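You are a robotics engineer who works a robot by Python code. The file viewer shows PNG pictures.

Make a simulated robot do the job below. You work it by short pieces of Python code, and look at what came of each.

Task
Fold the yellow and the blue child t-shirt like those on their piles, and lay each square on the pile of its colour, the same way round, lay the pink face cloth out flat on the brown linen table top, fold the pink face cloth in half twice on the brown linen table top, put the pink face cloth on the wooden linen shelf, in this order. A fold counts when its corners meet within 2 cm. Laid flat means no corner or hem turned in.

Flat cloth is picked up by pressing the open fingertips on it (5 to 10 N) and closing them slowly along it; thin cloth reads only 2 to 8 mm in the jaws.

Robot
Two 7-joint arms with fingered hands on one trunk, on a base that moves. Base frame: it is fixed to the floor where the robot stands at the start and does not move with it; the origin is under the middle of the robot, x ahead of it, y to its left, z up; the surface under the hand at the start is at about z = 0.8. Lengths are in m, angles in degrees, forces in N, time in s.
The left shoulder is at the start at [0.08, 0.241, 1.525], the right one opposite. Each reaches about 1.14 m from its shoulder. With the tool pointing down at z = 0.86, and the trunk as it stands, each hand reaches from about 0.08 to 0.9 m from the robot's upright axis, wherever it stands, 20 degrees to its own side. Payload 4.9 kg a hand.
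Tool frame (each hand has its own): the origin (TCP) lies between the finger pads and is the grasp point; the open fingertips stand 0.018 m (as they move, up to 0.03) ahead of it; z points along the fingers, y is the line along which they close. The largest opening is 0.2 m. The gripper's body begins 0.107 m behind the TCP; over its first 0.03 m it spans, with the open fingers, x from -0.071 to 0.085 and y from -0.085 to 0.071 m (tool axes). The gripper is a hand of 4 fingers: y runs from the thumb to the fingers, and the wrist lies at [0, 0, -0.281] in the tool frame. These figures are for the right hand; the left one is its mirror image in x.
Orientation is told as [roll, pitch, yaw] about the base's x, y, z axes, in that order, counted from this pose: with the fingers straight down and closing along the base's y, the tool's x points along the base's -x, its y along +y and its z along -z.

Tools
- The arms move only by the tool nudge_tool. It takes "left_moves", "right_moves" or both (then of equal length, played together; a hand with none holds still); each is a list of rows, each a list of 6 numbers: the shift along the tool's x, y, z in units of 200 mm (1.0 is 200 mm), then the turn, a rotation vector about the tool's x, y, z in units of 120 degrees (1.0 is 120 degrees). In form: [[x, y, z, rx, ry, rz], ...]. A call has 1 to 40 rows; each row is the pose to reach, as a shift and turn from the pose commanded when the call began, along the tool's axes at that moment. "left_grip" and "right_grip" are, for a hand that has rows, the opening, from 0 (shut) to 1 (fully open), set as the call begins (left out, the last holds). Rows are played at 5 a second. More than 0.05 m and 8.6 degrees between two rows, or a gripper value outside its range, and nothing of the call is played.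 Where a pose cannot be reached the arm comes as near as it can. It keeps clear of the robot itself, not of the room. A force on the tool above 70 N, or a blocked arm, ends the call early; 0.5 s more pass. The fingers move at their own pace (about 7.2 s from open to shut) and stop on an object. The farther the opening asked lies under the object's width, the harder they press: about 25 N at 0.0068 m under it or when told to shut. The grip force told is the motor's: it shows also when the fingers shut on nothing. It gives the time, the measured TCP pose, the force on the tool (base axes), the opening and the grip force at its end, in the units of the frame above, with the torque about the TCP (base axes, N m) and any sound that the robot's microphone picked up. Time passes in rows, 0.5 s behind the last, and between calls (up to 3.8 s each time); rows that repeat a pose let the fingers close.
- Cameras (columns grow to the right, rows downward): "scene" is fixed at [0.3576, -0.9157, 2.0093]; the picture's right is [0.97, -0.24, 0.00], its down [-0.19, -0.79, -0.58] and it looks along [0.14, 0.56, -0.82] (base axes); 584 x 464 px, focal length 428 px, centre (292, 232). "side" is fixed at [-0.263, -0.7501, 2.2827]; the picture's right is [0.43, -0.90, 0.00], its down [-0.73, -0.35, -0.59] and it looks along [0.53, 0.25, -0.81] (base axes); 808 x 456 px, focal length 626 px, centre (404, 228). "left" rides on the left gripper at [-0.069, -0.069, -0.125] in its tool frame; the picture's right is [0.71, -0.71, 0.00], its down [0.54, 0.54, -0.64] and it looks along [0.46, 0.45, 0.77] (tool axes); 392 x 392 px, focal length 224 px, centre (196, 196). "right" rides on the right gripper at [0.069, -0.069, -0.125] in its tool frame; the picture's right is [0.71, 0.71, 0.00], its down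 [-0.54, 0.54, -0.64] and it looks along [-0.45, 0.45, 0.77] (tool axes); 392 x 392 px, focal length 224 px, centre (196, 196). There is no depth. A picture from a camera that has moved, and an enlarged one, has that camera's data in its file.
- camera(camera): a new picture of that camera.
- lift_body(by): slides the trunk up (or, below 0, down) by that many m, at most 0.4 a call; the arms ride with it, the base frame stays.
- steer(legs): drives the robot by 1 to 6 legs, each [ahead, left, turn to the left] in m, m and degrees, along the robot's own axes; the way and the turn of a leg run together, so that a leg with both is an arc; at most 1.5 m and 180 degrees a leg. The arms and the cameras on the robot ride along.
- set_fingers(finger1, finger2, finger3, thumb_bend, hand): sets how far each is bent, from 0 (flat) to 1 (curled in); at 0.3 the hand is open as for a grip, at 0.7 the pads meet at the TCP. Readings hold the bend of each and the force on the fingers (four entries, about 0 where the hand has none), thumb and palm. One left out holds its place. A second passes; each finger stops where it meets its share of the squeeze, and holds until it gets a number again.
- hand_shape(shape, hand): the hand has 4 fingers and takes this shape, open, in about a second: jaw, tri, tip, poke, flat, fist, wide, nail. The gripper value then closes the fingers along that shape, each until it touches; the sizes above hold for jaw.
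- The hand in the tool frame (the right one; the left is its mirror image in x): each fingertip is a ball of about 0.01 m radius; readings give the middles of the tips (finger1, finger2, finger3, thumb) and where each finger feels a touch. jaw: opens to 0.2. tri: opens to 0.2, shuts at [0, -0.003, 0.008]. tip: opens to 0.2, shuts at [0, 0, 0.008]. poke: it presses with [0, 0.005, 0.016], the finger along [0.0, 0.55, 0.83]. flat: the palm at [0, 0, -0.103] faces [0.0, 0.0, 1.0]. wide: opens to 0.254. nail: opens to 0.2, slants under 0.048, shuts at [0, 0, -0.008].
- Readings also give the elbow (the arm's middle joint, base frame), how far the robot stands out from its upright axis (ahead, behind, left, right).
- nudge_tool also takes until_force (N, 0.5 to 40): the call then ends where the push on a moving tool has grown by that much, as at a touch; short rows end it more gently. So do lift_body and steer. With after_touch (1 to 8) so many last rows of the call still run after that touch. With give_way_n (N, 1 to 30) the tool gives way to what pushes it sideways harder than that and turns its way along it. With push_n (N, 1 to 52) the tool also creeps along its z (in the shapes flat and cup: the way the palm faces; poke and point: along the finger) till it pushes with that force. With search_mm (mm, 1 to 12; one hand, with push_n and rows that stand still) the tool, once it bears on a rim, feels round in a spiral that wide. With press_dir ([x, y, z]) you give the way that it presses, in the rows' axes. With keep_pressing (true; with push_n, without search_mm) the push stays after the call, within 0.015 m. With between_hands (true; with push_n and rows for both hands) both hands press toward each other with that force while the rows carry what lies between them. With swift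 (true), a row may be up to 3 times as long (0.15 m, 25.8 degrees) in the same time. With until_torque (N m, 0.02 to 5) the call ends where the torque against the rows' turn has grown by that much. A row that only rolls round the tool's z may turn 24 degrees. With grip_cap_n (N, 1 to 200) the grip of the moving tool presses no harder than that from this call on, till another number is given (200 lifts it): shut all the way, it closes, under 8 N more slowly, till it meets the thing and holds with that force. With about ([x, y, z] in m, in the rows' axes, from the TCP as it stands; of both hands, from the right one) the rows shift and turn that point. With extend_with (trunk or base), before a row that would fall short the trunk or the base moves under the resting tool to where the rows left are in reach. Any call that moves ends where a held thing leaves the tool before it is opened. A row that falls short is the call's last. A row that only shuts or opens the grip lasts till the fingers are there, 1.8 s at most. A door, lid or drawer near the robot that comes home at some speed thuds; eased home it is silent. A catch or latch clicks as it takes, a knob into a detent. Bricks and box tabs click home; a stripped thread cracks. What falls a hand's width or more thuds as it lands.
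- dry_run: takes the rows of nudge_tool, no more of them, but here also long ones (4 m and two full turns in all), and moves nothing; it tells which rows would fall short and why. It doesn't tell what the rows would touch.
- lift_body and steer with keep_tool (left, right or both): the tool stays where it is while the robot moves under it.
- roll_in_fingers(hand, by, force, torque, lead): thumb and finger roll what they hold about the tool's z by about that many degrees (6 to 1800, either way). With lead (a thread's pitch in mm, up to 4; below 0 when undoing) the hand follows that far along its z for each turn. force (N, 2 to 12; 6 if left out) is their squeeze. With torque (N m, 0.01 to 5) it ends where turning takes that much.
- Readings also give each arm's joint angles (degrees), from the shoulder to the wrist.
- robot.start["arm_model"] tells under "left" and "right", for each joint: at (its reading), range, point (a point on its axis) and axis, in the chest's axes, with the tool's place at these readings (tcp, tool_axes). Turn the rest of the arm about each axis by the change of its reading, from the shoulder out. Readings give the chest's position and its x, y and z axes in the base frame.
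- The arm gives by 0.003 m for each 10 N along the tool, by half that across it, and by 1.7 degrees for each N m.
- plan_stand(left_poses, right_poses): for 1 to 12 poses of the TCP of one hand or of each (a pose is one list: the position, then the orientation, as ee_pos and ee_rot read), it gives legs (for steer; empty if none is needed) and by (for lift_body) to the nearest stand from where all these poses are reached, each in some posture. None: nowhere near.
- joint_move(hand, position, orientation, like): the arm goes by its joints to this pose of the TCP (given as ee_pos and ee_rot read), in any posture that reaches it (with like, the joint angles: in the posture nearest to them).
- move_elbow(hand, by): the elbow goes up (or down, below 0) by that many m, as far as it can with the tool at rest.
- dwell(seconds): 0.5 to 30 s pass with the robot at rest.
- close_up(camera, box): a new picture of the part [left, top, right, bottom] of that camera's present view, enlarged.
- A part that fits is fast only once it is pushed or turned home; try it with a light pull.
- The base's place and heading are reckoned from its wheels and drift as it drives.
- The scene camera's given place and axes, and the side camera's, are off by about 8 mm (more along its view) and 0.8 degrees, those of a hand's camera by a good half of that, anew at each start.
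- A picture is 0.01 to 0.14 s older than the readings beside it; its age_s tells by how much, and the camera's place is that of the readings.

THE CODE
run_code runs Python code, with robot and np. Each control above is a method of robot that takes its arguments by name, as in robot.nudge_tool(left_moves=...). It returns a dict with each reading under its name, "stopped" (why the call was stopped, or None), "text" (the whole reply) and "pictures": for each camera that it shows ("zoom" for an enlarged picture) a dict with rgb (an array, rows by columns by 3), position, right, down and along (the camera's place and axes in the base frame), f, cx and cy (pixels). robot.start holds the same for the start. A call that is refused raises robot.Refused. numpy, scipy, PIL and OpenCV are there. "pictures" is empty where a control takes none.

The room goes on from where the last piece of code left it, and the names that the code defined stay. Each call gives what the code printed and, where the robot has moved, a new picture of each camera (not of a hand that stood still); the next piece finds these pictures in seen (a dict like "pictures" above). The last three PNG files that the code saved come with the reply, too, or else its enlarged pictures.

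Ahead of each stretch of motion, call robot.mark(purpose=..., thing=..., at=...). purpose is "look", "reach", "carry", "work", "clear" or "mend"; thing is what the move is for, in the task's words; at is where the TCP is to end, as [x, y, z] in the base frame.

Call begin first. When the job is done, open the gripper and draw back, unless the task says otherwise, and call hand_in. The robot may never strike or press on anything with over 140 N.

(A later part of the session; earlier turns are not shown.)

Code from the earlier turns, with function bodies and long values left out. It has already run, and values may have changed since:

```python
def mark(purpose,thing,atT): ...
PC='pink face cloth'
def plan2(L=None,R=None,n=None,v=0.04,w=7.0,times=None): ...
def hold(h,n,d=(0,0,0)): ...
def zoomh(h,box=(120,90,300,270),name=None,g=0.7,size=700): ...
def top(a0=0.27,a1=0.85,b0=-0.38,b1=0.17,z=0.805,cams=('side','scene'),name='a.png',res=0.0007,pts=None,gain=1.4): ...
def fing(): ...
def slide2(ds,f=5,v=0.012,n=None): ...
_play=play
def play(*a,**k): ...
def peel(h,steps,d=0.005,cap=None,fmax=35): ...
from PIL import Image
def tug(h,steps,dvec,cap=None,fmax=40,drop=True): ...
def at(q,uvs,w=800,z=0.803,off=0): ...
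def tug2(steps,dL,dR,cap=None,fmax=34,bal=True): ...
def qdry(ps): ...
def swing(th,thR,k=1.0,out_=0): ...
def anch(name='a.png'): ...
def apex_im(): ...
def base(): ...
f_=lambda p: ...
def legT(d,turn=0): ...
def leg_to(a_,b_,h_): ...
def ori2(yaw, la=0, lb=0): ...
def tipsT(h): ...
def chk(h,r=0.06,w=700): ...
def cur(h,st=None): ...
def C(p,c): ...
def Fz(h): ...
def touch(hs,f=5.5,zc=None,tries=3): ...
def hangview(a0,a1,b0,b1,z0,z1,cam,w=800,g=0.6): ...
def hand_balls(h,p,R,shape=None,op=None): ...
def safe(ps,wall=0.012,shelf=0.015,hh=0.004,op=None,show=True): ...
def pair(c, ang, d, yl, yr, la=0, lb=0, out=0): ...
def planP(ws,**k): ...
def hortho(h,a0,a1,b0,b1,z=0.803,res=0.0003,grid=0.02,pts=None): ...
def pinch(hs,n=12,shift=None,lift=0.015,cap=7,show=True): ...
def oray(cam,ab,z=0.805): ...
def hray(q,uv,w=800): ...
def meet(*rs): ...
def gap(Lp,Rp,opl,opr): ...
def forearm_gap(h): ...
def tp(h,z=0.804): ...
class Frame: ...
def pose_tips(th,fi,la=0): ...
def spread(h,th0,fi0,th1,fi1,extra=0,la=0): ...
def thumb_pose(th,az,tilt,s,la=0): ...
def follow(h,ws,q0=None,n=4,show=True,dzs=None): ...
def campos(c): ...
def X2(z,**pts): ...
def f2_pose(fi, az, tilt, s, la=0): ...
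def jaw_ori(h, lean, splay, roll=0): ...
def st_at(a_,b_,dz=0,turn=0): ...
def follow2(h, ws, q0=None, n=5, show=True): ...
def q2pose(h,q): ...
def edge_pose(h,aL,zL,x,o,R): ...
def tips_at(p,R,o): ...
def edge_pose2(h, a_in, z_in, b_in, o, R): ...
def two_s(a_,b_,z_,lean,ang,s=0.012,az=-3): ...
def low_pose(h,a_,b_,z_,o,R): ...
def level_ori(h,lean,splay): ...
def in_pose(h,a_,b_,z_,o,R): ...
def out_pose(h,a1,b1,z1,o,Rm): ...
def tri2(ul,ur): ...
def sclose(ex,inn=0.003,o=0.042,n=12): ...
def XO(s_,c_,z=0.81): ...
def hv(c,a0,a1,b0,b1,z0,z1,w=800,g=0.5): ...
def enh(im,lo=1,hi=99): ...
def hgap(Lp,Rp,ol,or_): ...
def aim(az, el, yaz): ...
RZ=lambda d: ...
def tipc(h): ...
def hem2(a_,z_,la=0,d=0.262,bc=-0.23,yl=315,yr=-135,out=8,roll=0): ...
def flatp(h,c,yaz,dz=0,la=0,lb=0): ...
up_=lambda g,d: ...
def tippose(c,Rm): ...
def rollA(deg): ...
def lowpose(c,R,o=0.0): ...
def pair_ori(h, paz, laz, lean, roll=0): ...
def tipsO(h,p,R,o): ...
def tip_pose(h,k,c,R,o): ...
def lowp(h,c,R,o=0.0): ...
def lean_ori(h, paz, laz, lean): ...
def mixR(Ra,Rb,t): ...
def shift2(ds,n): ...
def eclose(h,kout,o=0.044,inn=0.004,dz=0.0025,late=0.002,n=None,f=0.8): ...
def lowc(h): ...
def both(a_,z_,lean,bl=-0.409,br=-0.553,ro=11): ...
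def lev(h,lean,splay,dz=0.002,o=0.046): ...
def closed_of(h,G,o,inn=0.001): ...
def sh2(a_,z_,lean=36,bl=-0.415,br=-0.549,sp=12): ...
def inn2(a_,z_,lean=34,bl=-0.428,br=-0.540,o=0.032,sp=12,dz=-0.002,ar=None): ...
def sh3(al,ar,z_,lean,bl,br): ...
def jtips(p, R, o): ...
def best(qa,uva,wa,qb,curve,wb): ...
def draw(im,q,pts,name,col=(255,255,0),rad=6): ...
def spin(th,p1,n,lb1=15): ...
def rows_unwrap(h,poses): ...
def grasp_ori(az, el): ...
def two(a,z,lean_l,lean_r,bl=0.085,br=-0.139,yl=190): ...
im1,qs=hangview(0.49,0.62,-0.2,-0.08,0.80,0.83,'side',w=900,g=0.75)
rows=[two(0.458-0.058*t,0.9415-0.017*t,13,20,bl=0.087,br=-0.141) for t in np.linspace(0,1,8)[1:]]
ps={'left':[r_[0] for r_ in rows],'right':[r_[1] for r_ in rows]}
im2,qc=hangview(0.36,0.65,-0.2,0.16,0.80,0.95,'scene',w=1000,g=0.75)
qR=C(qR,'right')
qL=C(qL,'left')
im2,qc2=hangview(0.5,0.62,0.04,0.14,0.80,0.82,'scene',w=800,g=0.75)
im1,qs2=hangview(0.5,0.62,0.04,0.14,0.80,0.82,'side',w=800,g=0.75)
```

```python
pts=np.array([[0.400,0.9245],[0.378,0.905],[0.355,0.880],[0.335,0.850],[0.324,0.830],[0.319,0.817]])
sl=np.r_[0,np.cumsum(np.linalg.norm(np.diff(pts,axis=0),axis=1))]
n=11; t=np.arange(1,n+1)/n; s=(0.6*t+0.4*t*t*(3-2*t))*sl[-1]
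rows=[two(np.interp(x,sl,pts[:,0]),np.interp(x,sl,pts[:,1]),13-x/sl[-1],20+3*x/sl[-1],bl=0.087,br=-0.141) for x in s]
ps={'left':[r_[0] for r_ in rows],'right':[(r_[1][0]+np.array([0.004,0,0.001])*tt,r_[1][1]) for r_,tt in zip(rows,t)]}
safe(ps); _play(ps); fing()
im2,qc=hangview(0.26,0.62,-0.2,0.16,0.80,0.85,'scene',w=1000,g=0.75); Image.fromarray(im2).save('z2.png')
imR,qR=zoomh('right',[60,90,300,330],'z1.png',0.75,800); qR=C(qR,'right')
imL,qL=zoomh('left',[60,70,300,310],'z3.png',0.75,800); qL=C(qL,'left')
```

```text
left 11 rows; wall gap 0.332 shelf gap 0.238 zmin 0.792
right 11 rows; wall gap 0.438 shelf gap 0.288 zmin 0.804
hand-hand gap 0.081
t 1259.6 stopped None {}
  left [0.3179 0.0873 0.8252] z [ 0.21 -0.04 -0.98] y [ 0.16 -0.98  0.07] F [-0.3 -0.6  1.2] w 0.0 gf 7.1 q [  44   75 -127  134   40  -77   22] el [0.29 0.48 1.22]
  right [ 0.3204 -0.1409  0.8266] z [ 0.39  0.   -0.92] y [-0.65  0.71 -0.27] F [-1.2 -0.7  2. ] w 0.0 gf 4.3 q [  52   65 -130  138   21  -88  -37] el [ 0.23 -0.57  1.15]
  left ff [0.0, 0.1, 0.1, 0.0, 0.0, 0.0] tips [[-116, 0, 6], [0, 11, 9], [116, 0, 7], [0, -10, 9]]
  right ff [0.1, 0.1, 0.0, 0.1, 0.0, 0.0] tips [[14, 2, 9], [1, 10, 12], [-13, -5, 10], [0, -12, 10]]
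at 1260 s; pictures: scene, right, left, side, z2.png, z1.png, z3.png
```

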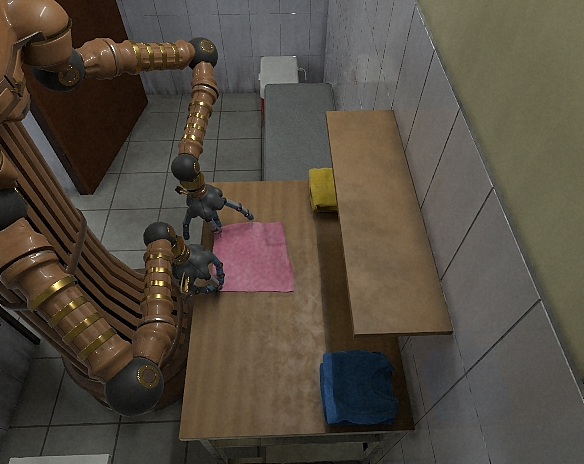

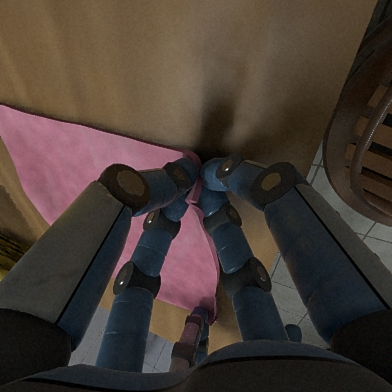

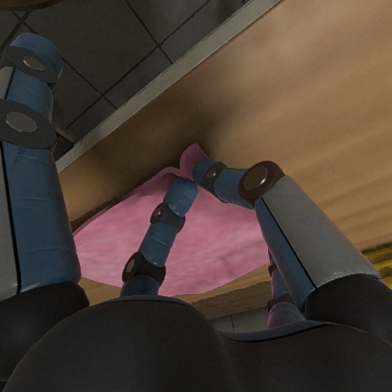

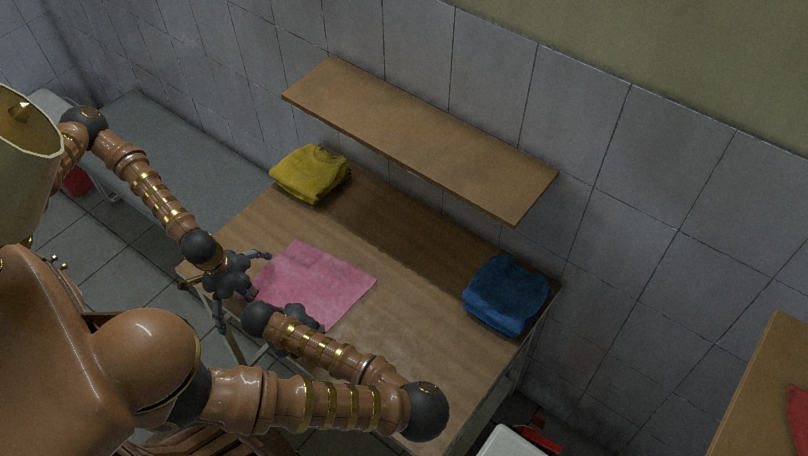

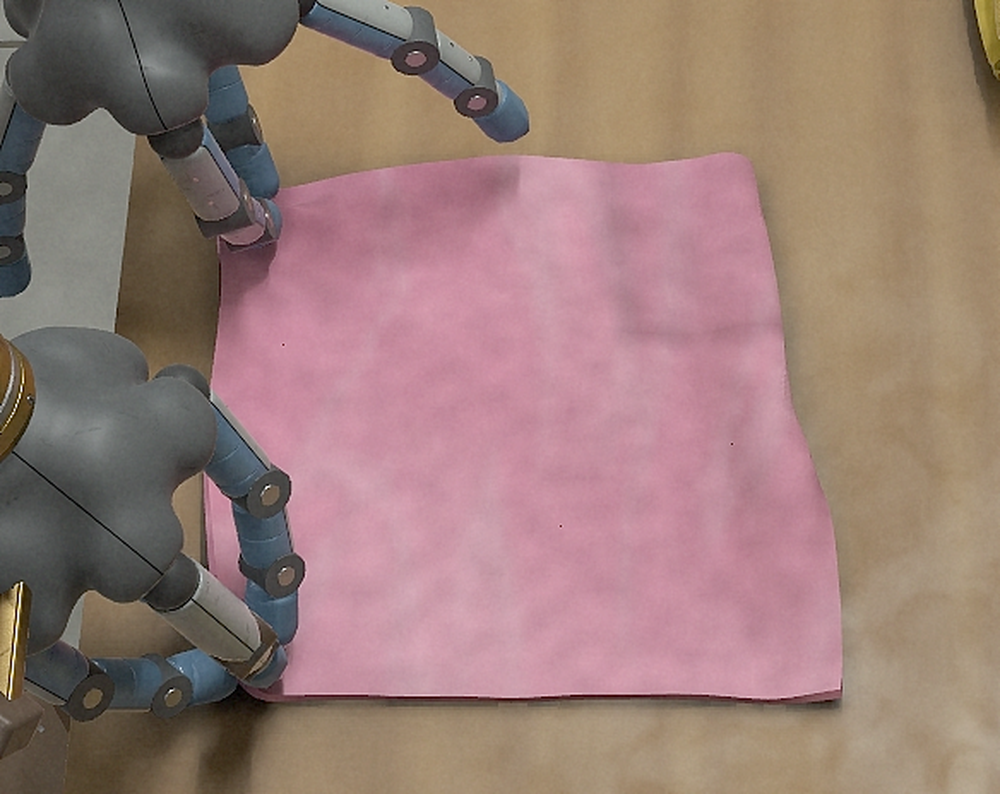

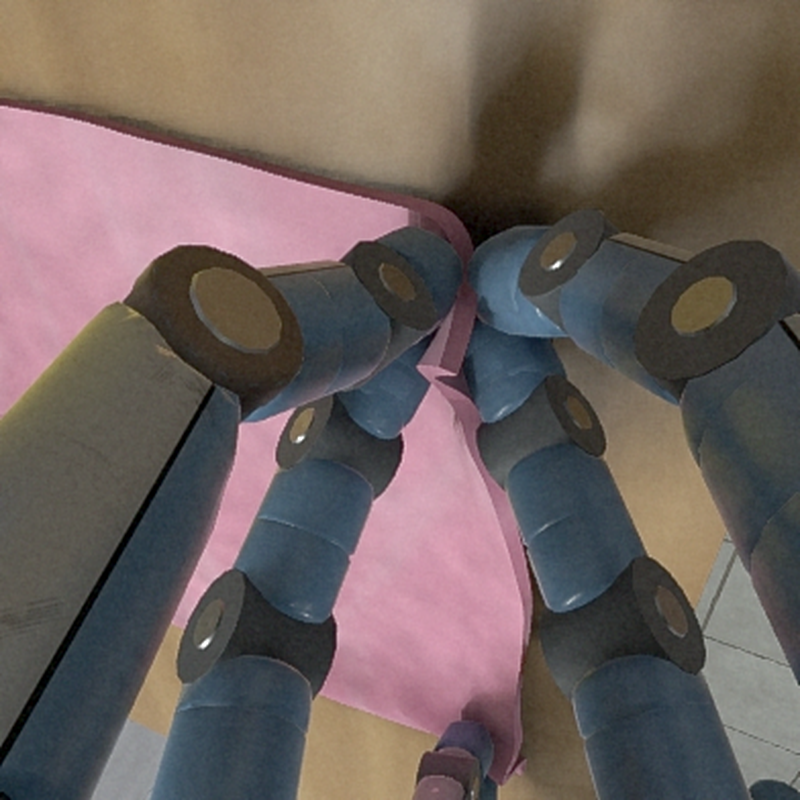

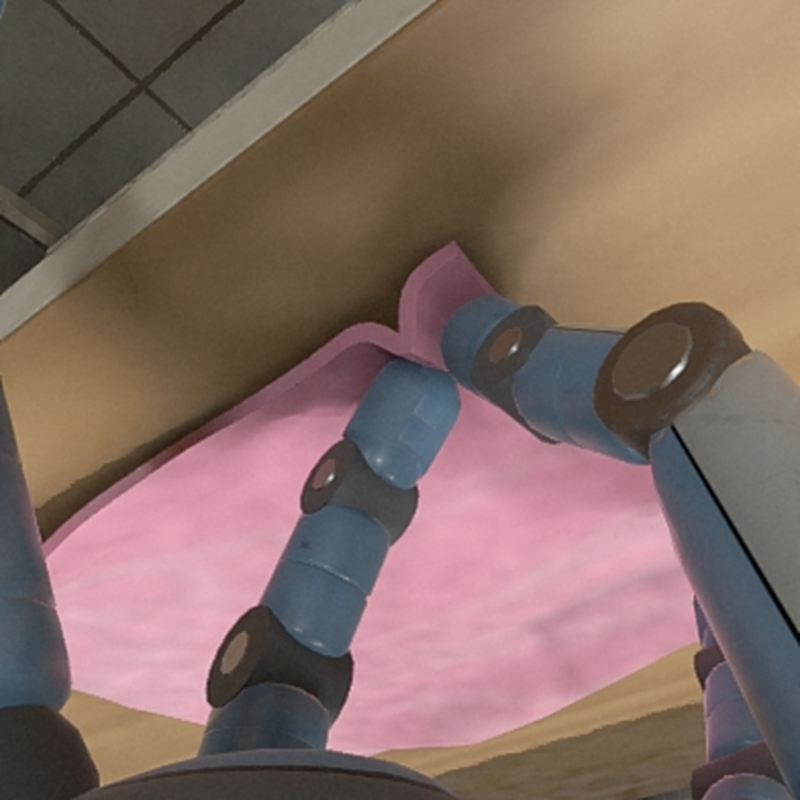

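```python
pL,RL_=cur('left'); pR,RR_=cur('right')
mark('clear',PC,pR+np.array([0,0,0.07]))
L=[];Rr=[]
for i in range(1,8):
    t=i/7
    L.append((pL+np.array([0,0.004*t,-0.002*t]),RL_)); Rr.append((pR+np.array([-0.016*t,-0.004*t,0.001*t]),RR_))
for t in(0.12,0.35,0.65,0.9,1):
    L.append((L[6][0]+np.array([0.005,0.005,0.07])*t,RL_)); Rr.append((Rr[6][0]+np.array([-0.005+0.02*t,-0.01,0.07])*t,RR_))
ps={'left':L,'right':Rr}
print(tips_at(*Rr[6],0.036).round(3), tips_at(*L[6],0.036).round(3))
_play(ps,lg=0.036/0.2,rg_=0.036/0.2); fing()
imR,qR=zoomh('right',[60,60,300,300],'z1.png',0.75,800); qR=C(qR,'right')
imL,qL=zoomh('left',[60,40,300,280],'z3.png',0.75,800); qL=C(qL,'left')
top(0.25,0.63,-0.22,0.16,z=0.803,res=0.0005,gain=1.2)
```

```text
[[ 0.289 -0.165  0.813]
 [ 0.289 -0.125  0.813]
 [ 0.326 -0.125  0.828]
 [ 0.326 -0.165  0.828]] [[0.347 0.096 0.821]
 [0.324 0.063 0.817]
 [0.293 0.086 0.81 ]
 [0.315 0.119 0.813]]
t 1262.9 stopped None {}
  left [0.323  0.0962 0.8929] z [ 0.21 -0.04 -0.98] y [ 0.16 -0.98  0.07] F [-0.3 -0.7 -0.7] w 0.0355 gf 0.1 q [  45   81 -120  140   48  -79   22] el [0.29 0.49 1.27]
  right [ 0.3188 -0.1549  0.8969] z [ 0.4   0.   -0.92] y [-0.65  0.71 -0.28] F [-1.8 -3.  -0.9] w 0.0366 gf 0.0 q [  53   70 -123  146   28  -93  -37] el [ 0.23 -0.58  1.18]
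  left ff [0.0, 0.1, 0.0, 0.0, 0.0, 0.0] tips [[-146, 0, -14], [0, 28, 8], [146, 0, -12], [0, -28, 10]]
  right ff [0.1, 0.1, 0.1, 0.0, 0.1, 0.1] tips [[28, 0, 8], [0, 28, 7], [-28, 0, 8], [-1, -28, 8]]
at 1263 s; pictures: scene, right, left, side, z1.png, z3.png, a.png
```

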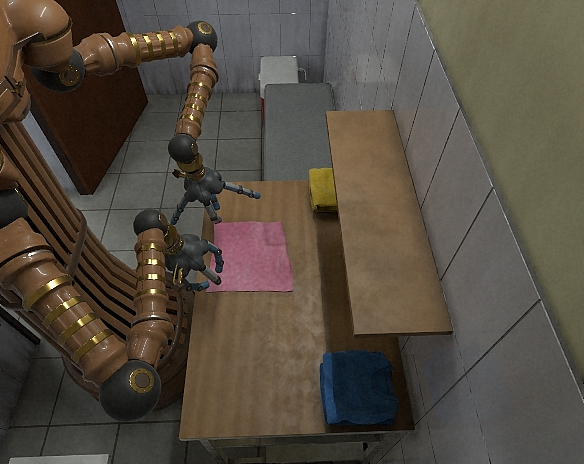

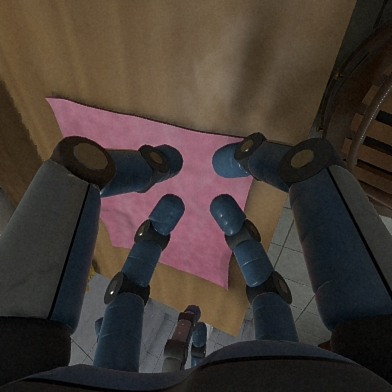

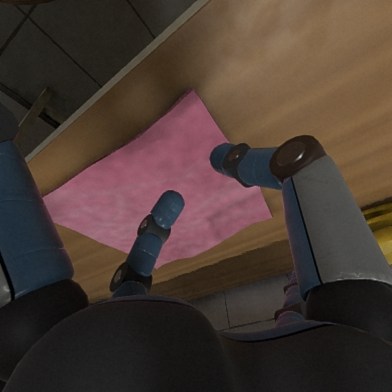

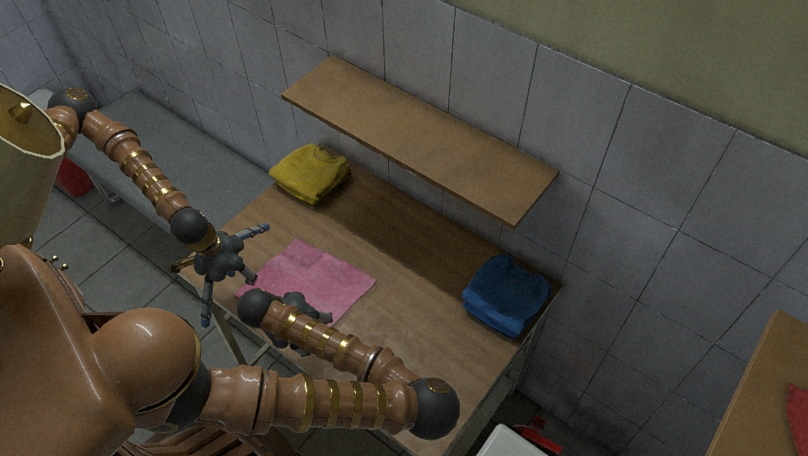

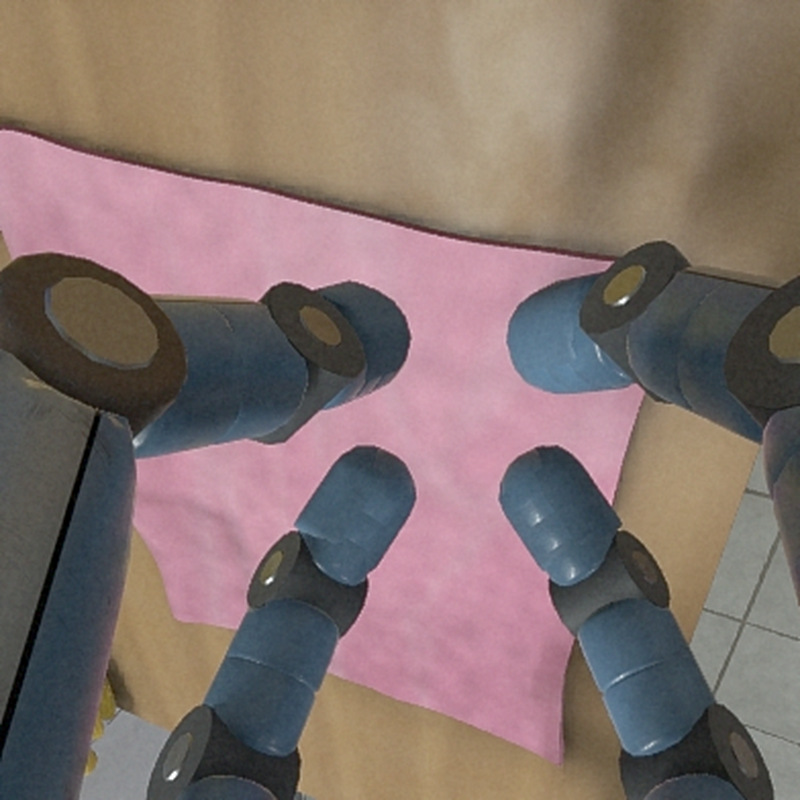

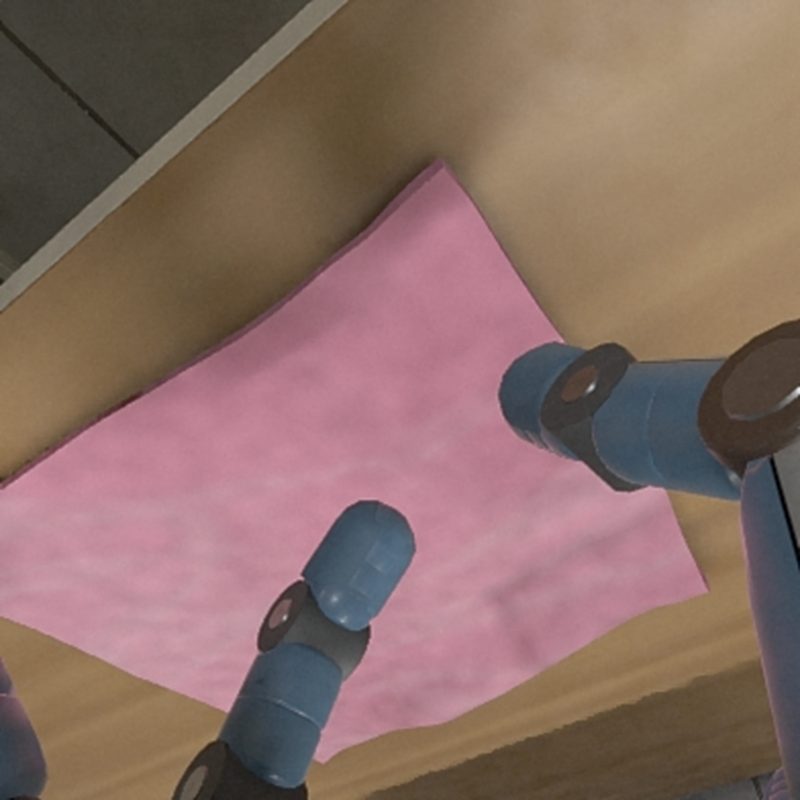

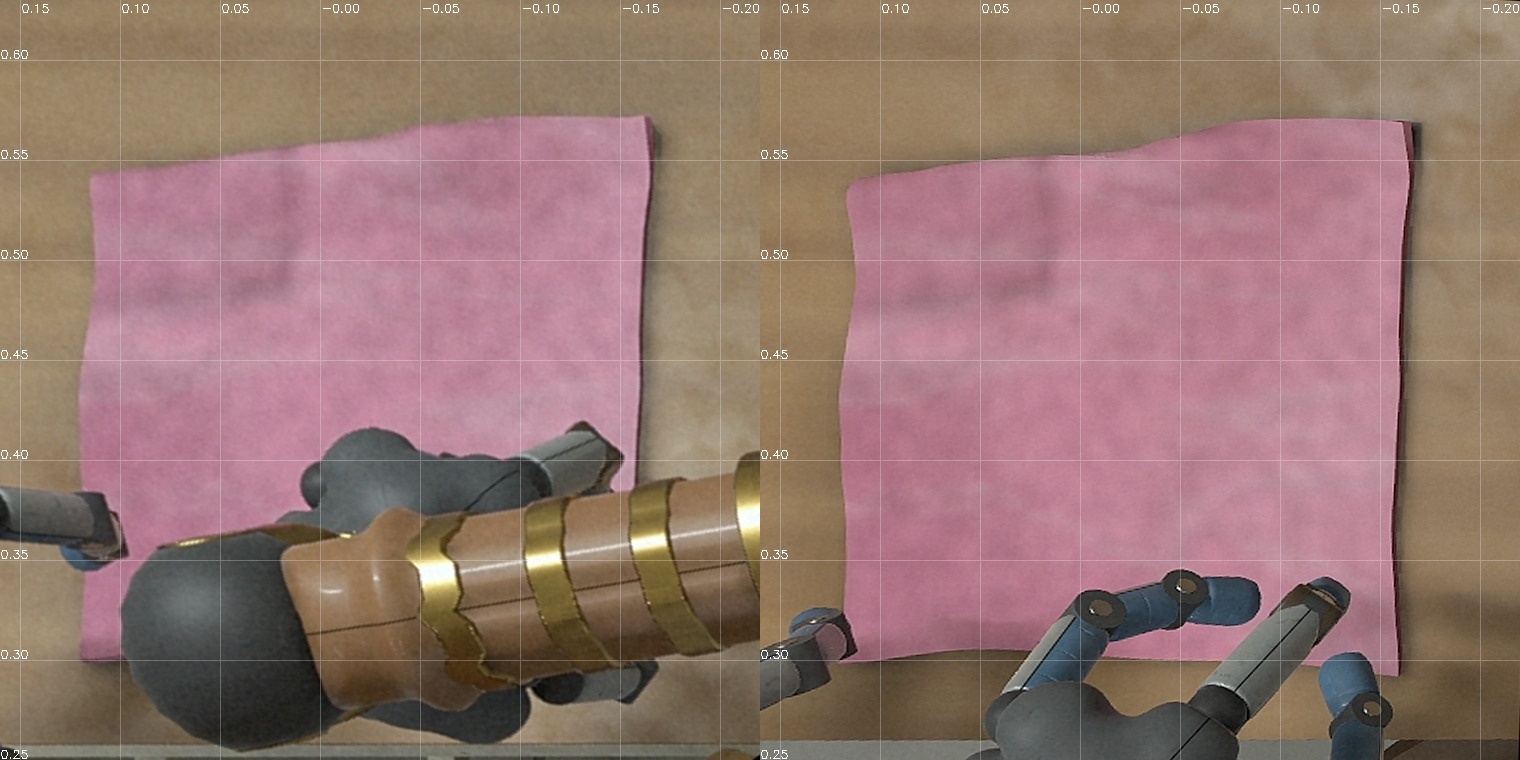

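```python
imL,qL=zoomh('left',[230,175,296,241],'z1.png',0.7,900); qL=C(qL,'left')
im2,qc2=hangview(0.46,0.60,-0.08,0.14,0.80,0.82,'scene',w=1100,g=0.9); 
def enh(im,k=3):
    x=im.astype(float); m=np.median(x[x[...,0]>x[...,1]*1.25],axis=0); return np.clip((x-m)*k+m,0,255).astype(np.uint8)
Image.fromarray(enh(im2)).save('z2.png')
im1,qs2=hangview(0.46,0.60,-0.08,0.14,0.80,0.82,'side',w=1100,g=0.9); Image.fromarray(enh(im1)).save('z3.png')
```

```text
at 1263 s; pictures: z1.png, z2.png, z3.png
```

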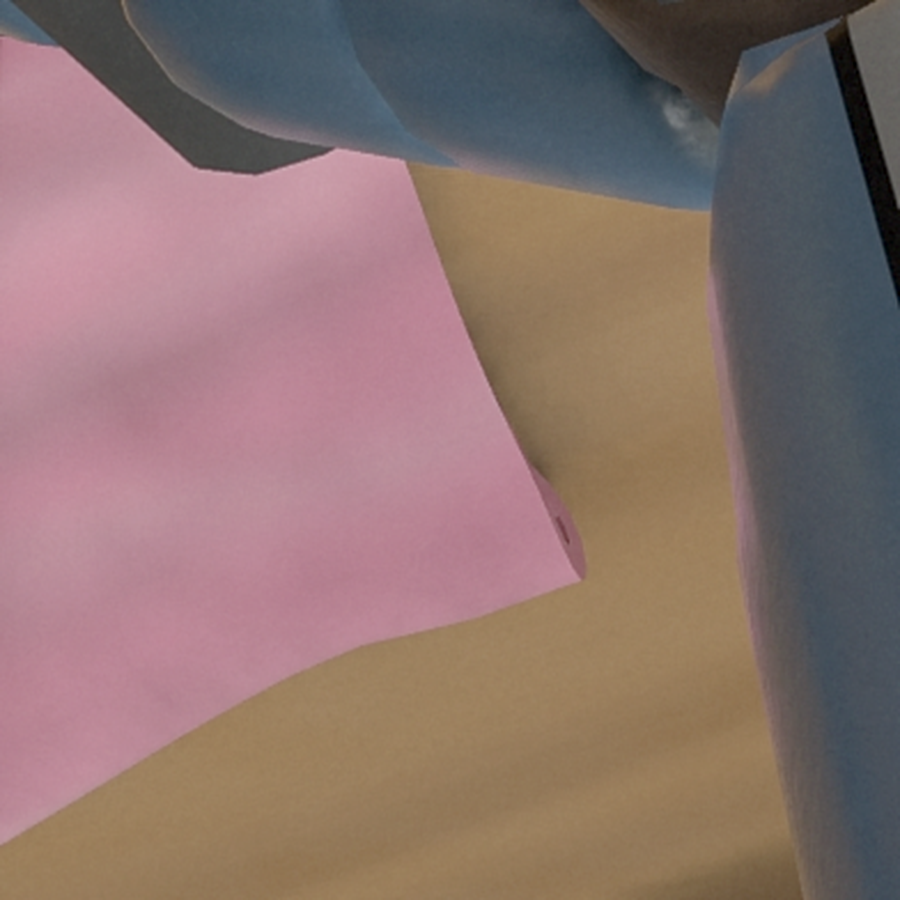

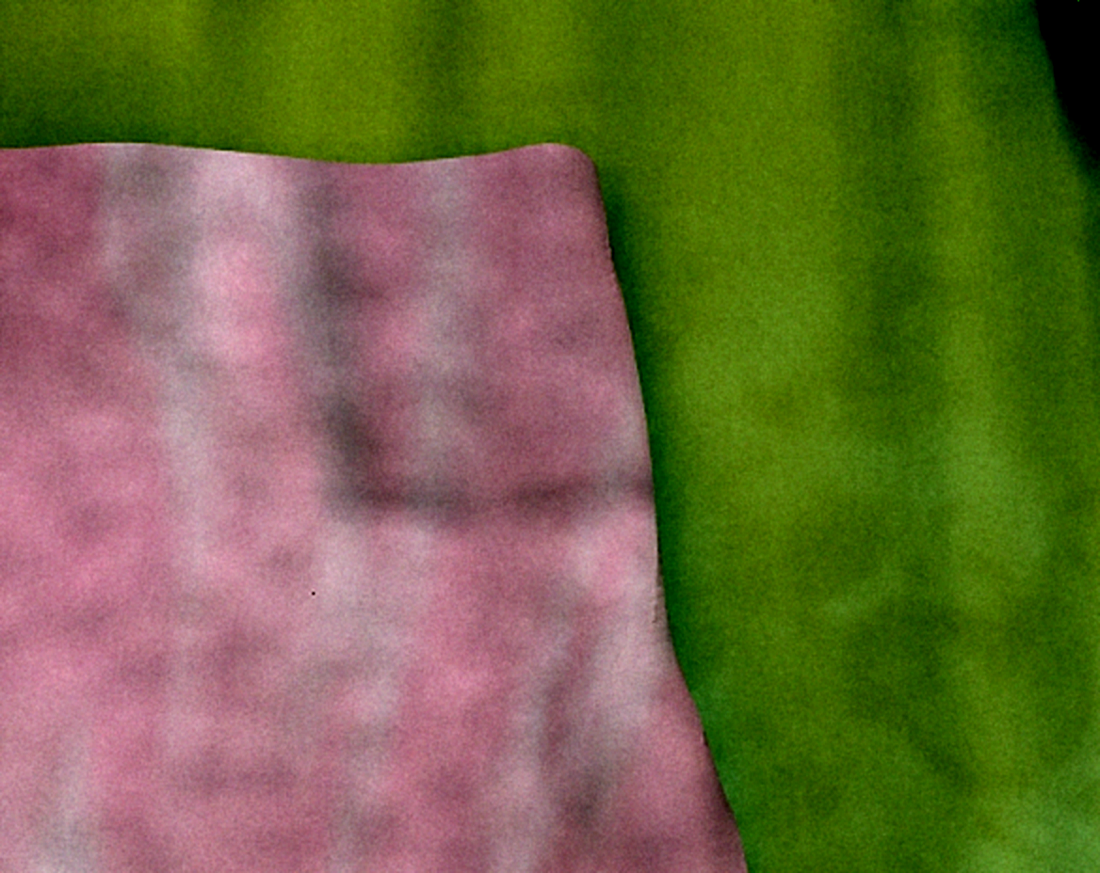

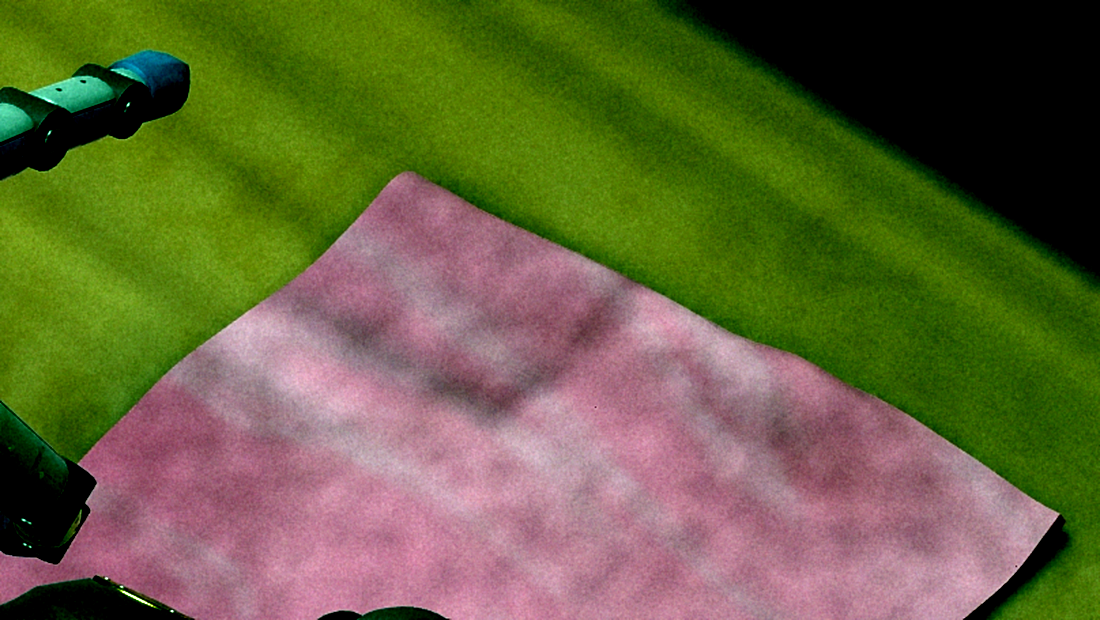

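```python
def tip_level(c,az,tilt=0,lb=0):
    # left tip shape: thumb toward azimuth az, c = point between the tip centres; tilt>0: thumb higher; lb: wrist toward +b
    R=RZ(az)@ori2(90,-tilt,lb); return np.array(c,float)-R[:,2]*0.008,R
pF,RF=tip_level((0.510,0.0855,0.8145),8,3,2)
print(tips_at(pF,RF,0.033).round(4))
mark('mend',PC,pF)
ps=plan2(L=[(np.array([0.44,0.09,0.895]),mixR(cur('left')[1],RF,0.7)),(pF+np.array([0,0,0.04]),RF)],n=16)
safe(ps); _play(ps,lg=0.033/0.2); fing()
imL,qL=zoomh('left',[110,70,310,270],'z1.png',0.75,1000); qL=C(qL,'left')
```

```text
[[0.5137 0.0593 0.8154]
 [0.4838 0.0818 0.8131]
 [0.5063 0.1117 0.8136]
 [0.5362 0.0892 0.8159]]
left 16 rows; wall gap 0.279 shelf gap 0.141 zmin 0.843
hand-hand gap 0.101
t 1266.6 stopped None {}
  left [0.5099 0.0856 0.8619] z [ 0.06 -0.03 -1.  ] y [-0.99 -0.14 -0.05] F [-2.2 -0.6 -0.6] w 0.0328 gf 0.0 q [  30   95 -124  106   82  -53  -94] el [0.37 0.4  1.38]
  right [ 0.319  -0.1552  0.8967] z [ 0.4   0.   -0.92] y [-0.65  0.71 -0.28] F [-1.6 -4.1 -0.2] w 0.0366 gf 0.1 q [  53   70 -124  146   28  -93  -37] el [ 0.23 -0.58  1.18]
  left ff [0.0, 0.0, 0.0, 0.1, 0.0, 0.1] tips [[-144, 0, -11], [0, 26, 8], [146, 0, -12], [0, -27, 8]]
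  right ff [0.0, 0.0, 0.0, 0.1, 0.1, 0.0] tips [[28, 0, 8], [0, 28, 7], [-28, 0, 8], [-1, -28, 8]]
at 1267 s; pictures: scene, left, side, z1.png
```

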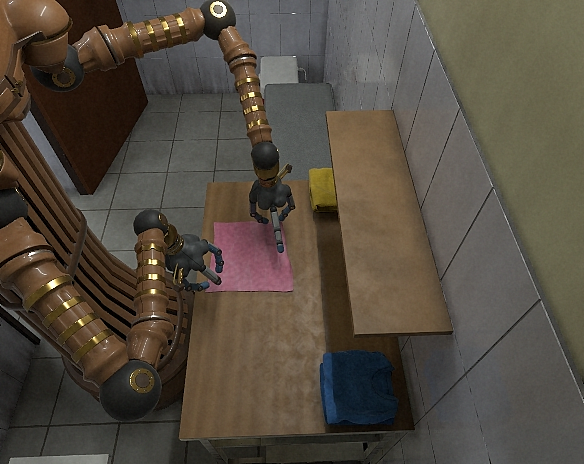

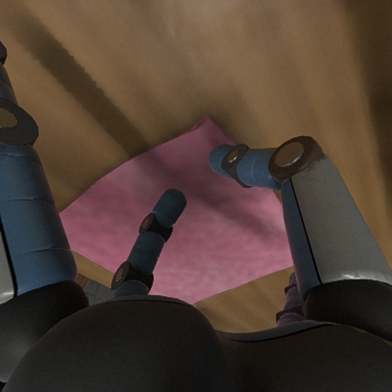

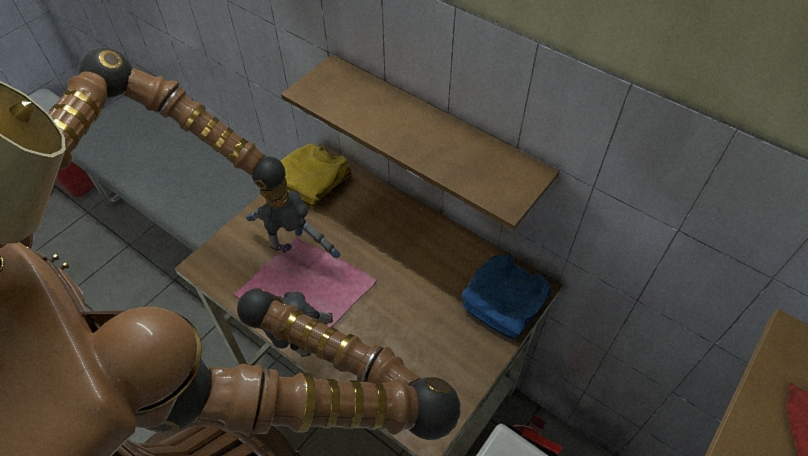

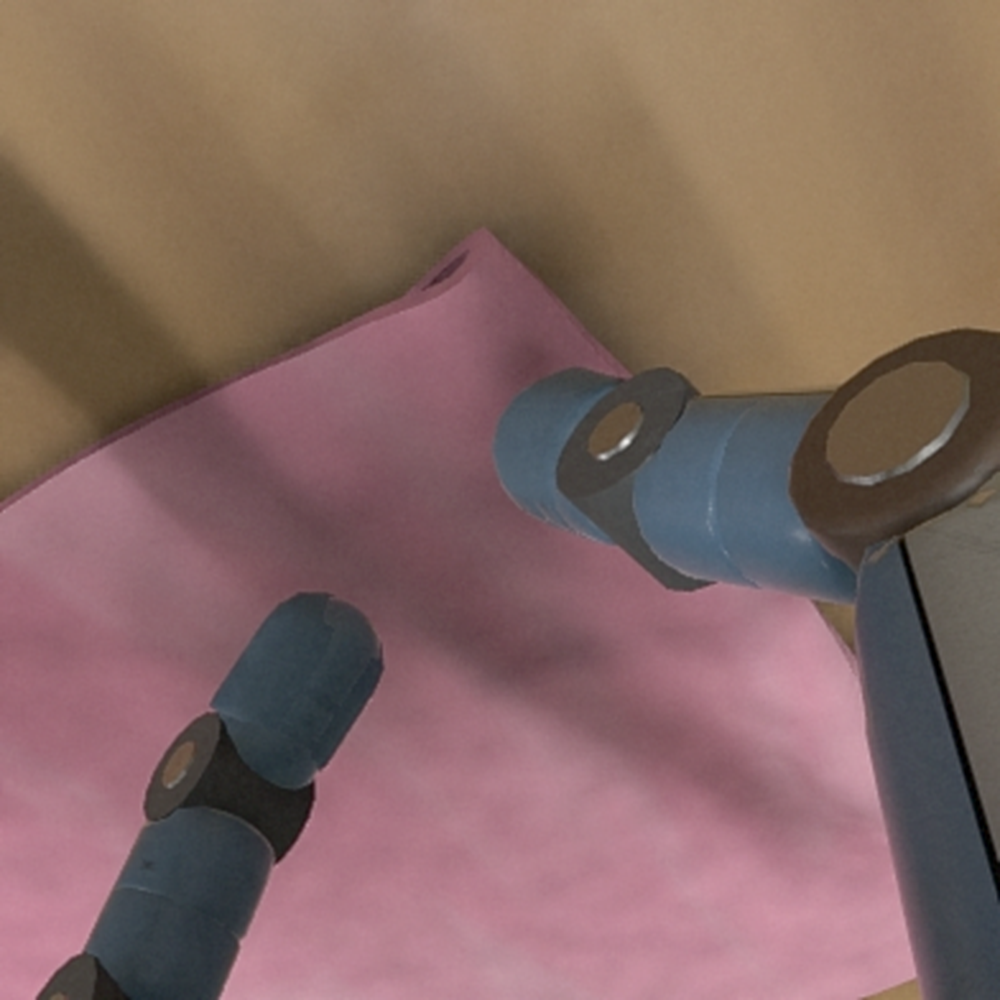

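```python
print('nose bottom',at(qL,[(484,229),(560,305),(625,370)],1000,0.802),'top',at(qL,[(465,280)],1000,0.811))
print('flap tip?',at(qL,[(408,293)],1000,0.801),'hem',at(qL,[(300,348),(150,413),(10,500)],1000,0.801))
imL2,qL2=zoomh('left',[160,100,226,166],'z1.png',0.7,1000); qL2=C(qL2,'left')
```

```text
nose bottom [[0.5396 0.105  0.802 ]
 [0.5425 0.0855 0.802 ]
 [0.5453 0.0671 0.802 ]] top [[0.5333 0.1032 0.811 ]]
flap tip? [[0.5223 0.1038 0.801 ]] hem [[0.5006 0.1077 0.801 ]
 [0.4701 0.1153 0.801 ]
 [0.4351 0.1189 0.801 ]]
at 1267 s; pictures: z1.png
```

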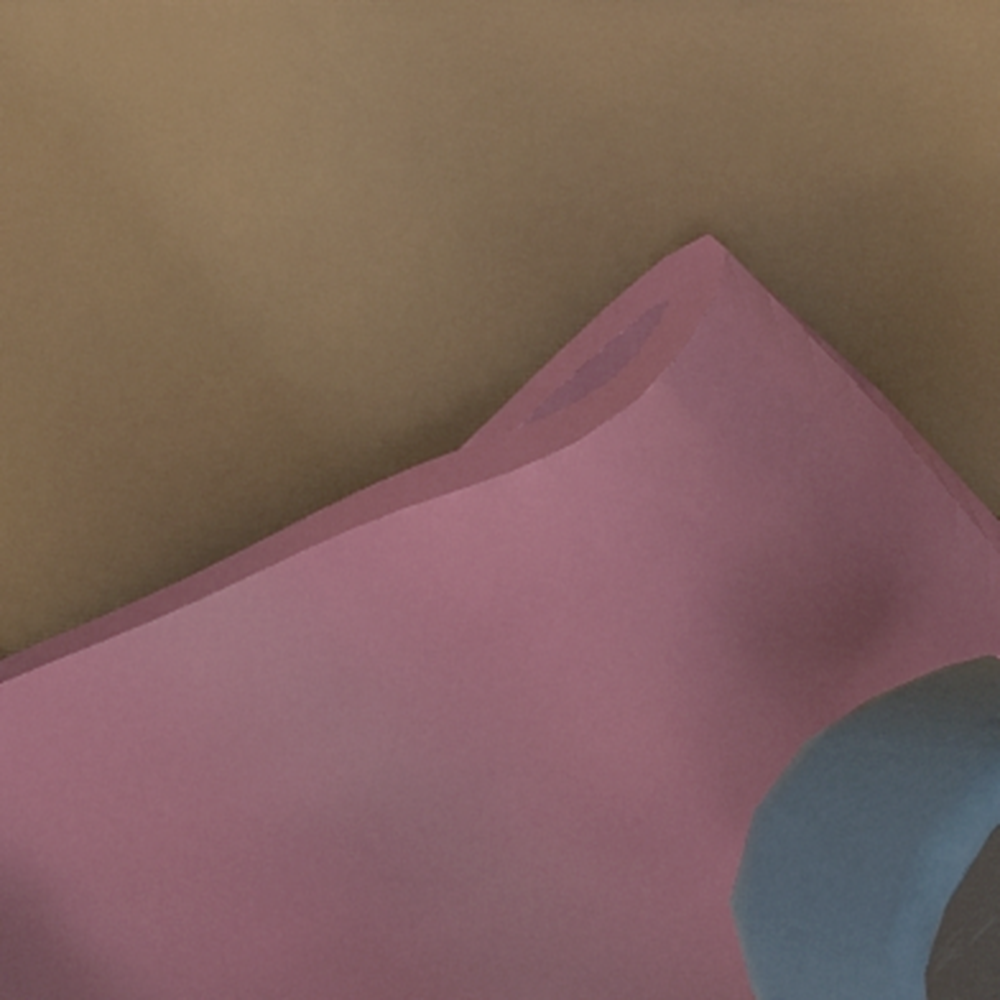

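```python
pF,RF=tip_level((0.507,0.083,0.8150),8,3,2)
p0,_=cur('left')
_play({'left':[(p0+(pF-p0)*t,RF) for t in(0.35,0.65,0.87,1,1)]},check=False,show=False)
ok=touch(['left'],5.0); print(ok,Fz('left'),cur('left')[0])
if ok and cur('left')[0][2]>0.818:
    pinch(['left'],n=10,lift=0); 
    _play({'left':hold('left',6,(-0.008,0,0.04))},check=False); fing()
imL,qL=zoomh('left',[110,70,310,270],'z1.png',0.75,1000); qL=C(qL,'left')
im2,qc=hangview(0.40,0.62,-0.2,0.16,0.80,0.87,'scene',w=1000,g=0.75); Image.fromarray(im2).save('z2.png')
```

```text
t 1268.7 stopped None {}
  left [0.5074 0.0827 0.8218] z [ 0.06 -0.03 -1.  ] y [-0.99 -0.14 -0.05] F [-1.5  1.5  5.7] w 0.0334 gf 0.0 q [  28   92 -127  103   80  -51  -93] el [0.37 0.39 1.35]
  right [ 0.3191 -0.1549  0.8972] z [ 0.4   0.   -0.92] y [-0.65  0.71 -0.28] F [-2.5 -4.4 -0.2] w 0.0366 gf 0.2 q [  53   70 -123  146   28  -94  -37] el [ 0.23 -0.58  1.18]
True 5.7 [0.50735448 0.082662   0.8218    ]
t 1272.3 stopped None {}
  left [0.5077 0.083  0.8224] z [ 0.06 -0.03 -1.  ] y [-0.99 -0.14 -0.05] F [0.1 0.5 6.9] w 0.0011 gf 7.3 q [  28   92 -127  103   79  -51  -93] el [0.37 0.39 1.35]
  right [ 0.319  -0.155   0.8973] z [ 0.4   0.   -0.92] y [-0.65  0.71 -0.28] F [-2.6 -4.3 -0.2] w 0.0366 gf 0.1 q [  53   70 -123  146   28  -94  -37] el [ 0.23 -0.58  1.18]
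  left ff [0.1, 0.0, 0.1, 0.0, 0.1, 0.1] tips [[-125, 0, 3], [0, 12, 9], [127, 0, 2], [-1, -11, 8]]
  right ff [0.0, 0.0, 0.0, 0.1, 0.0, 0.0] tips [[28, 0, 8], [0, 28, 7], [-28, 0, 8], [-1, -28, 8]]
t 1273.9 stopped None {}
  left [0.4987 0.0827 0.8603] z [ 0.06 -0.03 -1.  ] y [-0.99 -0.14 -0.05] F [-0.9  0.4 -2.2] w 0.0011 gf 6.7 q [  29   96 -125  107   81  -53  -92] el [0.37 0.4  1.38]
  right [ 0.3187 -0.1548  0.8971] z [ 0.4   0.   -0.92] y [-0.65  0.71 -0.28] F [-2.2 -4.1 -0.3] w 0.0366 gf 0.0 q [  53   70 -124  146   28  -93  -37] el [ 0.23 -0.58  1.18]
  left ff [0.0, 0.1, 0.1, 0.1, 0.0, 0.1] tips [[-124, 1, 4], [0, 12, 9], [127, 0, 2], [-1, -11, 8]]
  right ff [0.0, 0.0, 0.0, 0.1, 0.0, 0.1] tips [[28, 0, 8], [0, 28, 7], [-28, 0, 8], [-1, -28, 8]]
at 1274 s; pictures: scene, left, side, z1.png, z2.png
```

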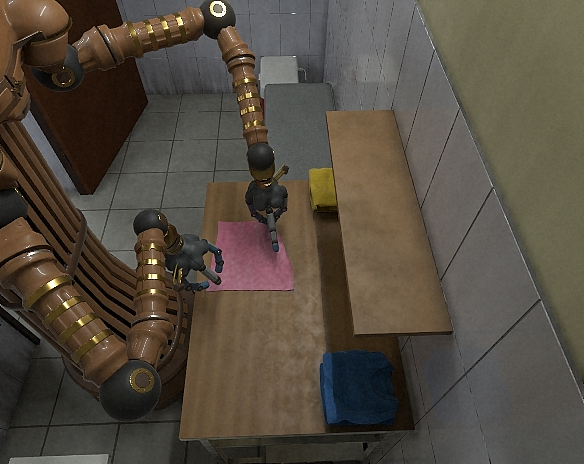

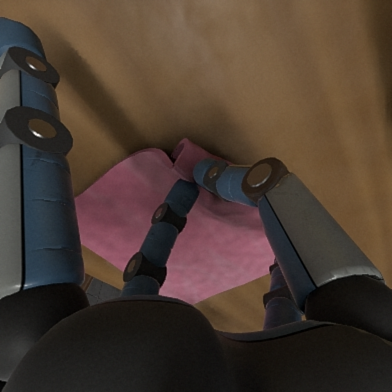

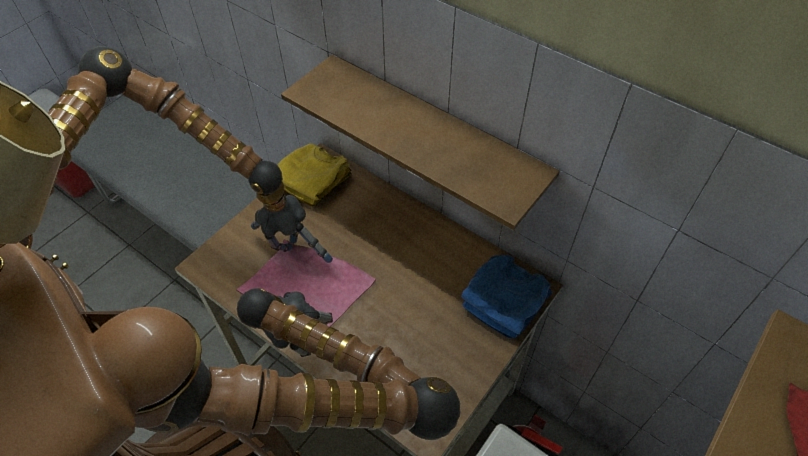

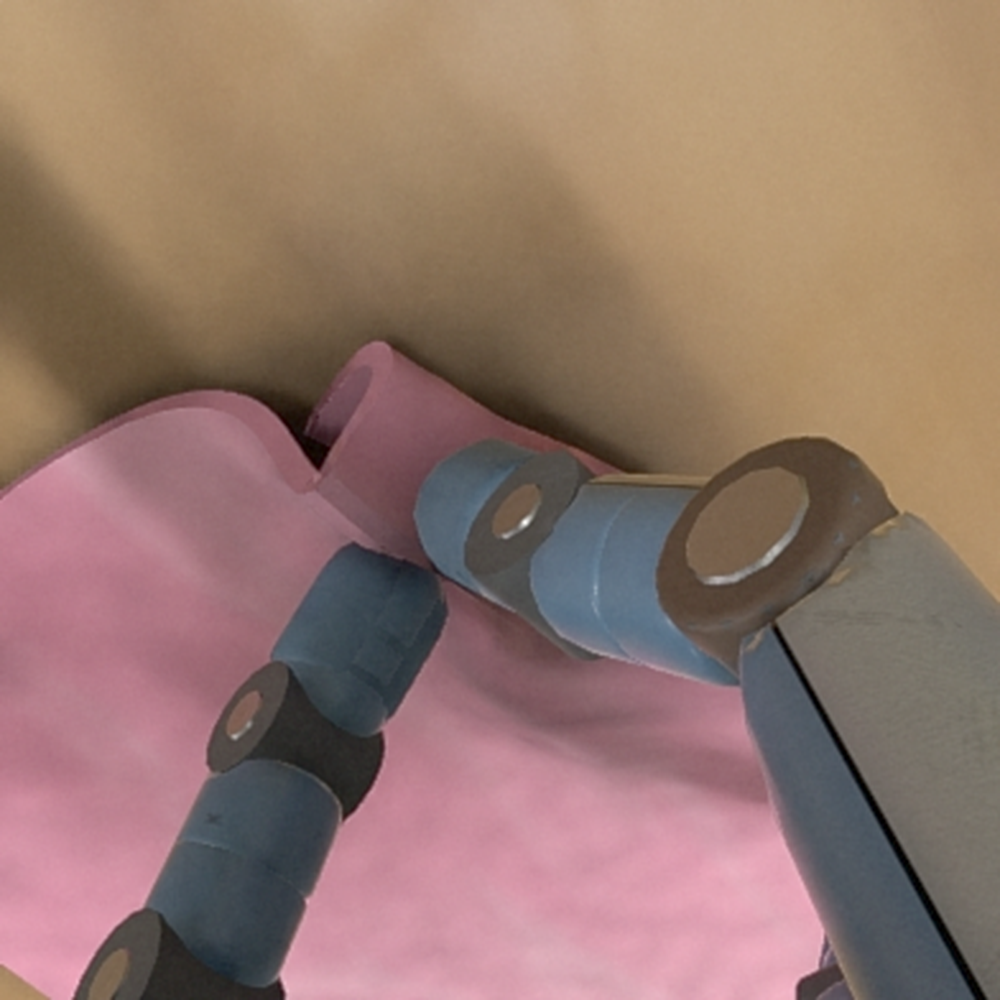

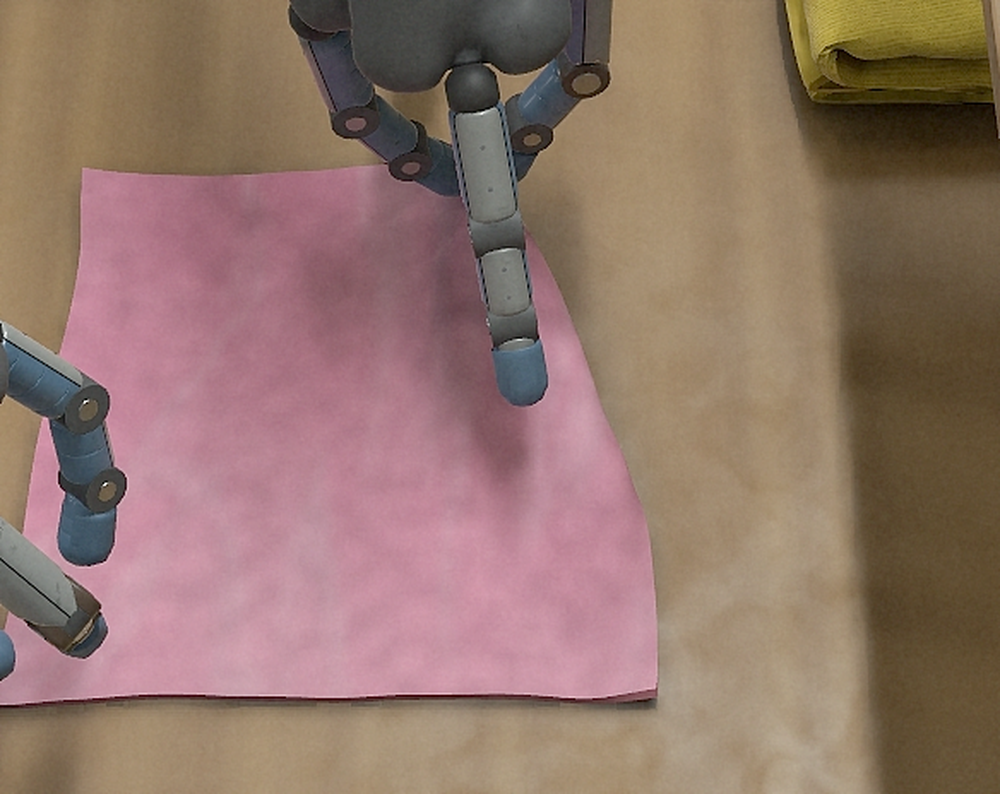

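```python
p0,R0_=cur('left')
R1=RZ(8)@ori2(90,-12,2)
c1=np.array([0.470,0.080,0.888])
ps=plan2(L=[(c1-R1[:,2]*0.008,R1)],n=7)
_play(ps); fing()
imL,qL=zoomh('left',[110,70,310,270],'z1.png',0.75,1000); qL=C(qL,'left')
im2,qc=hangview(0.40,0.62,-0.2,0.16,0.80,0.87,'scene',w=1000,g=0.75); Image.fromarray(im2).save('z2.png')
im1,qs=hangview(0.40,0.62,-0.2,0.16,0.80,0.87,'side',w=1000,g=0.75); Image.fromarray(im1).save('z3.png')
```

```text
t 1275.7 stopped None {}
  left [0.4684 0.0803 0.895 ] z [ 0.21  0.   -0.98] y [-0.97 -0.14 -0.21] F [-1.9 -0.6 -1.2] w 0.0012 gf 7.4 q [  30  100 -125  120   66  -56  -74] el [0.36 0.4  1.42]
  right [ 0.3191 -0.1551  0.8974] z [ 0.4   0.   -0.92] y [-0.65  0.71 -0.28] F [-2.2 -4.1 -0.4] w 0.0366 gf 0.0 q [  53   70 -123  146   28  -93  -37] el [ 0.23 -0.58  1.18]
  left ff [0.1, 0.0, 0.1, 0.0, 0.0, 0.0] tips [[-124, 1, 4], [0, 12, 9], [127, 0, 2], [-1, -11, 8]]
  right ff [0.0, 0.0, 0.1, 0.0, 0.0, 0.0] tips [[28, 0, 8], [0, 28, 7], [-28, 0, 8], [-1, -28, 8]]
at 1276 s; pictures: scene, left, side, z1.png, z2.png, z3.png
```

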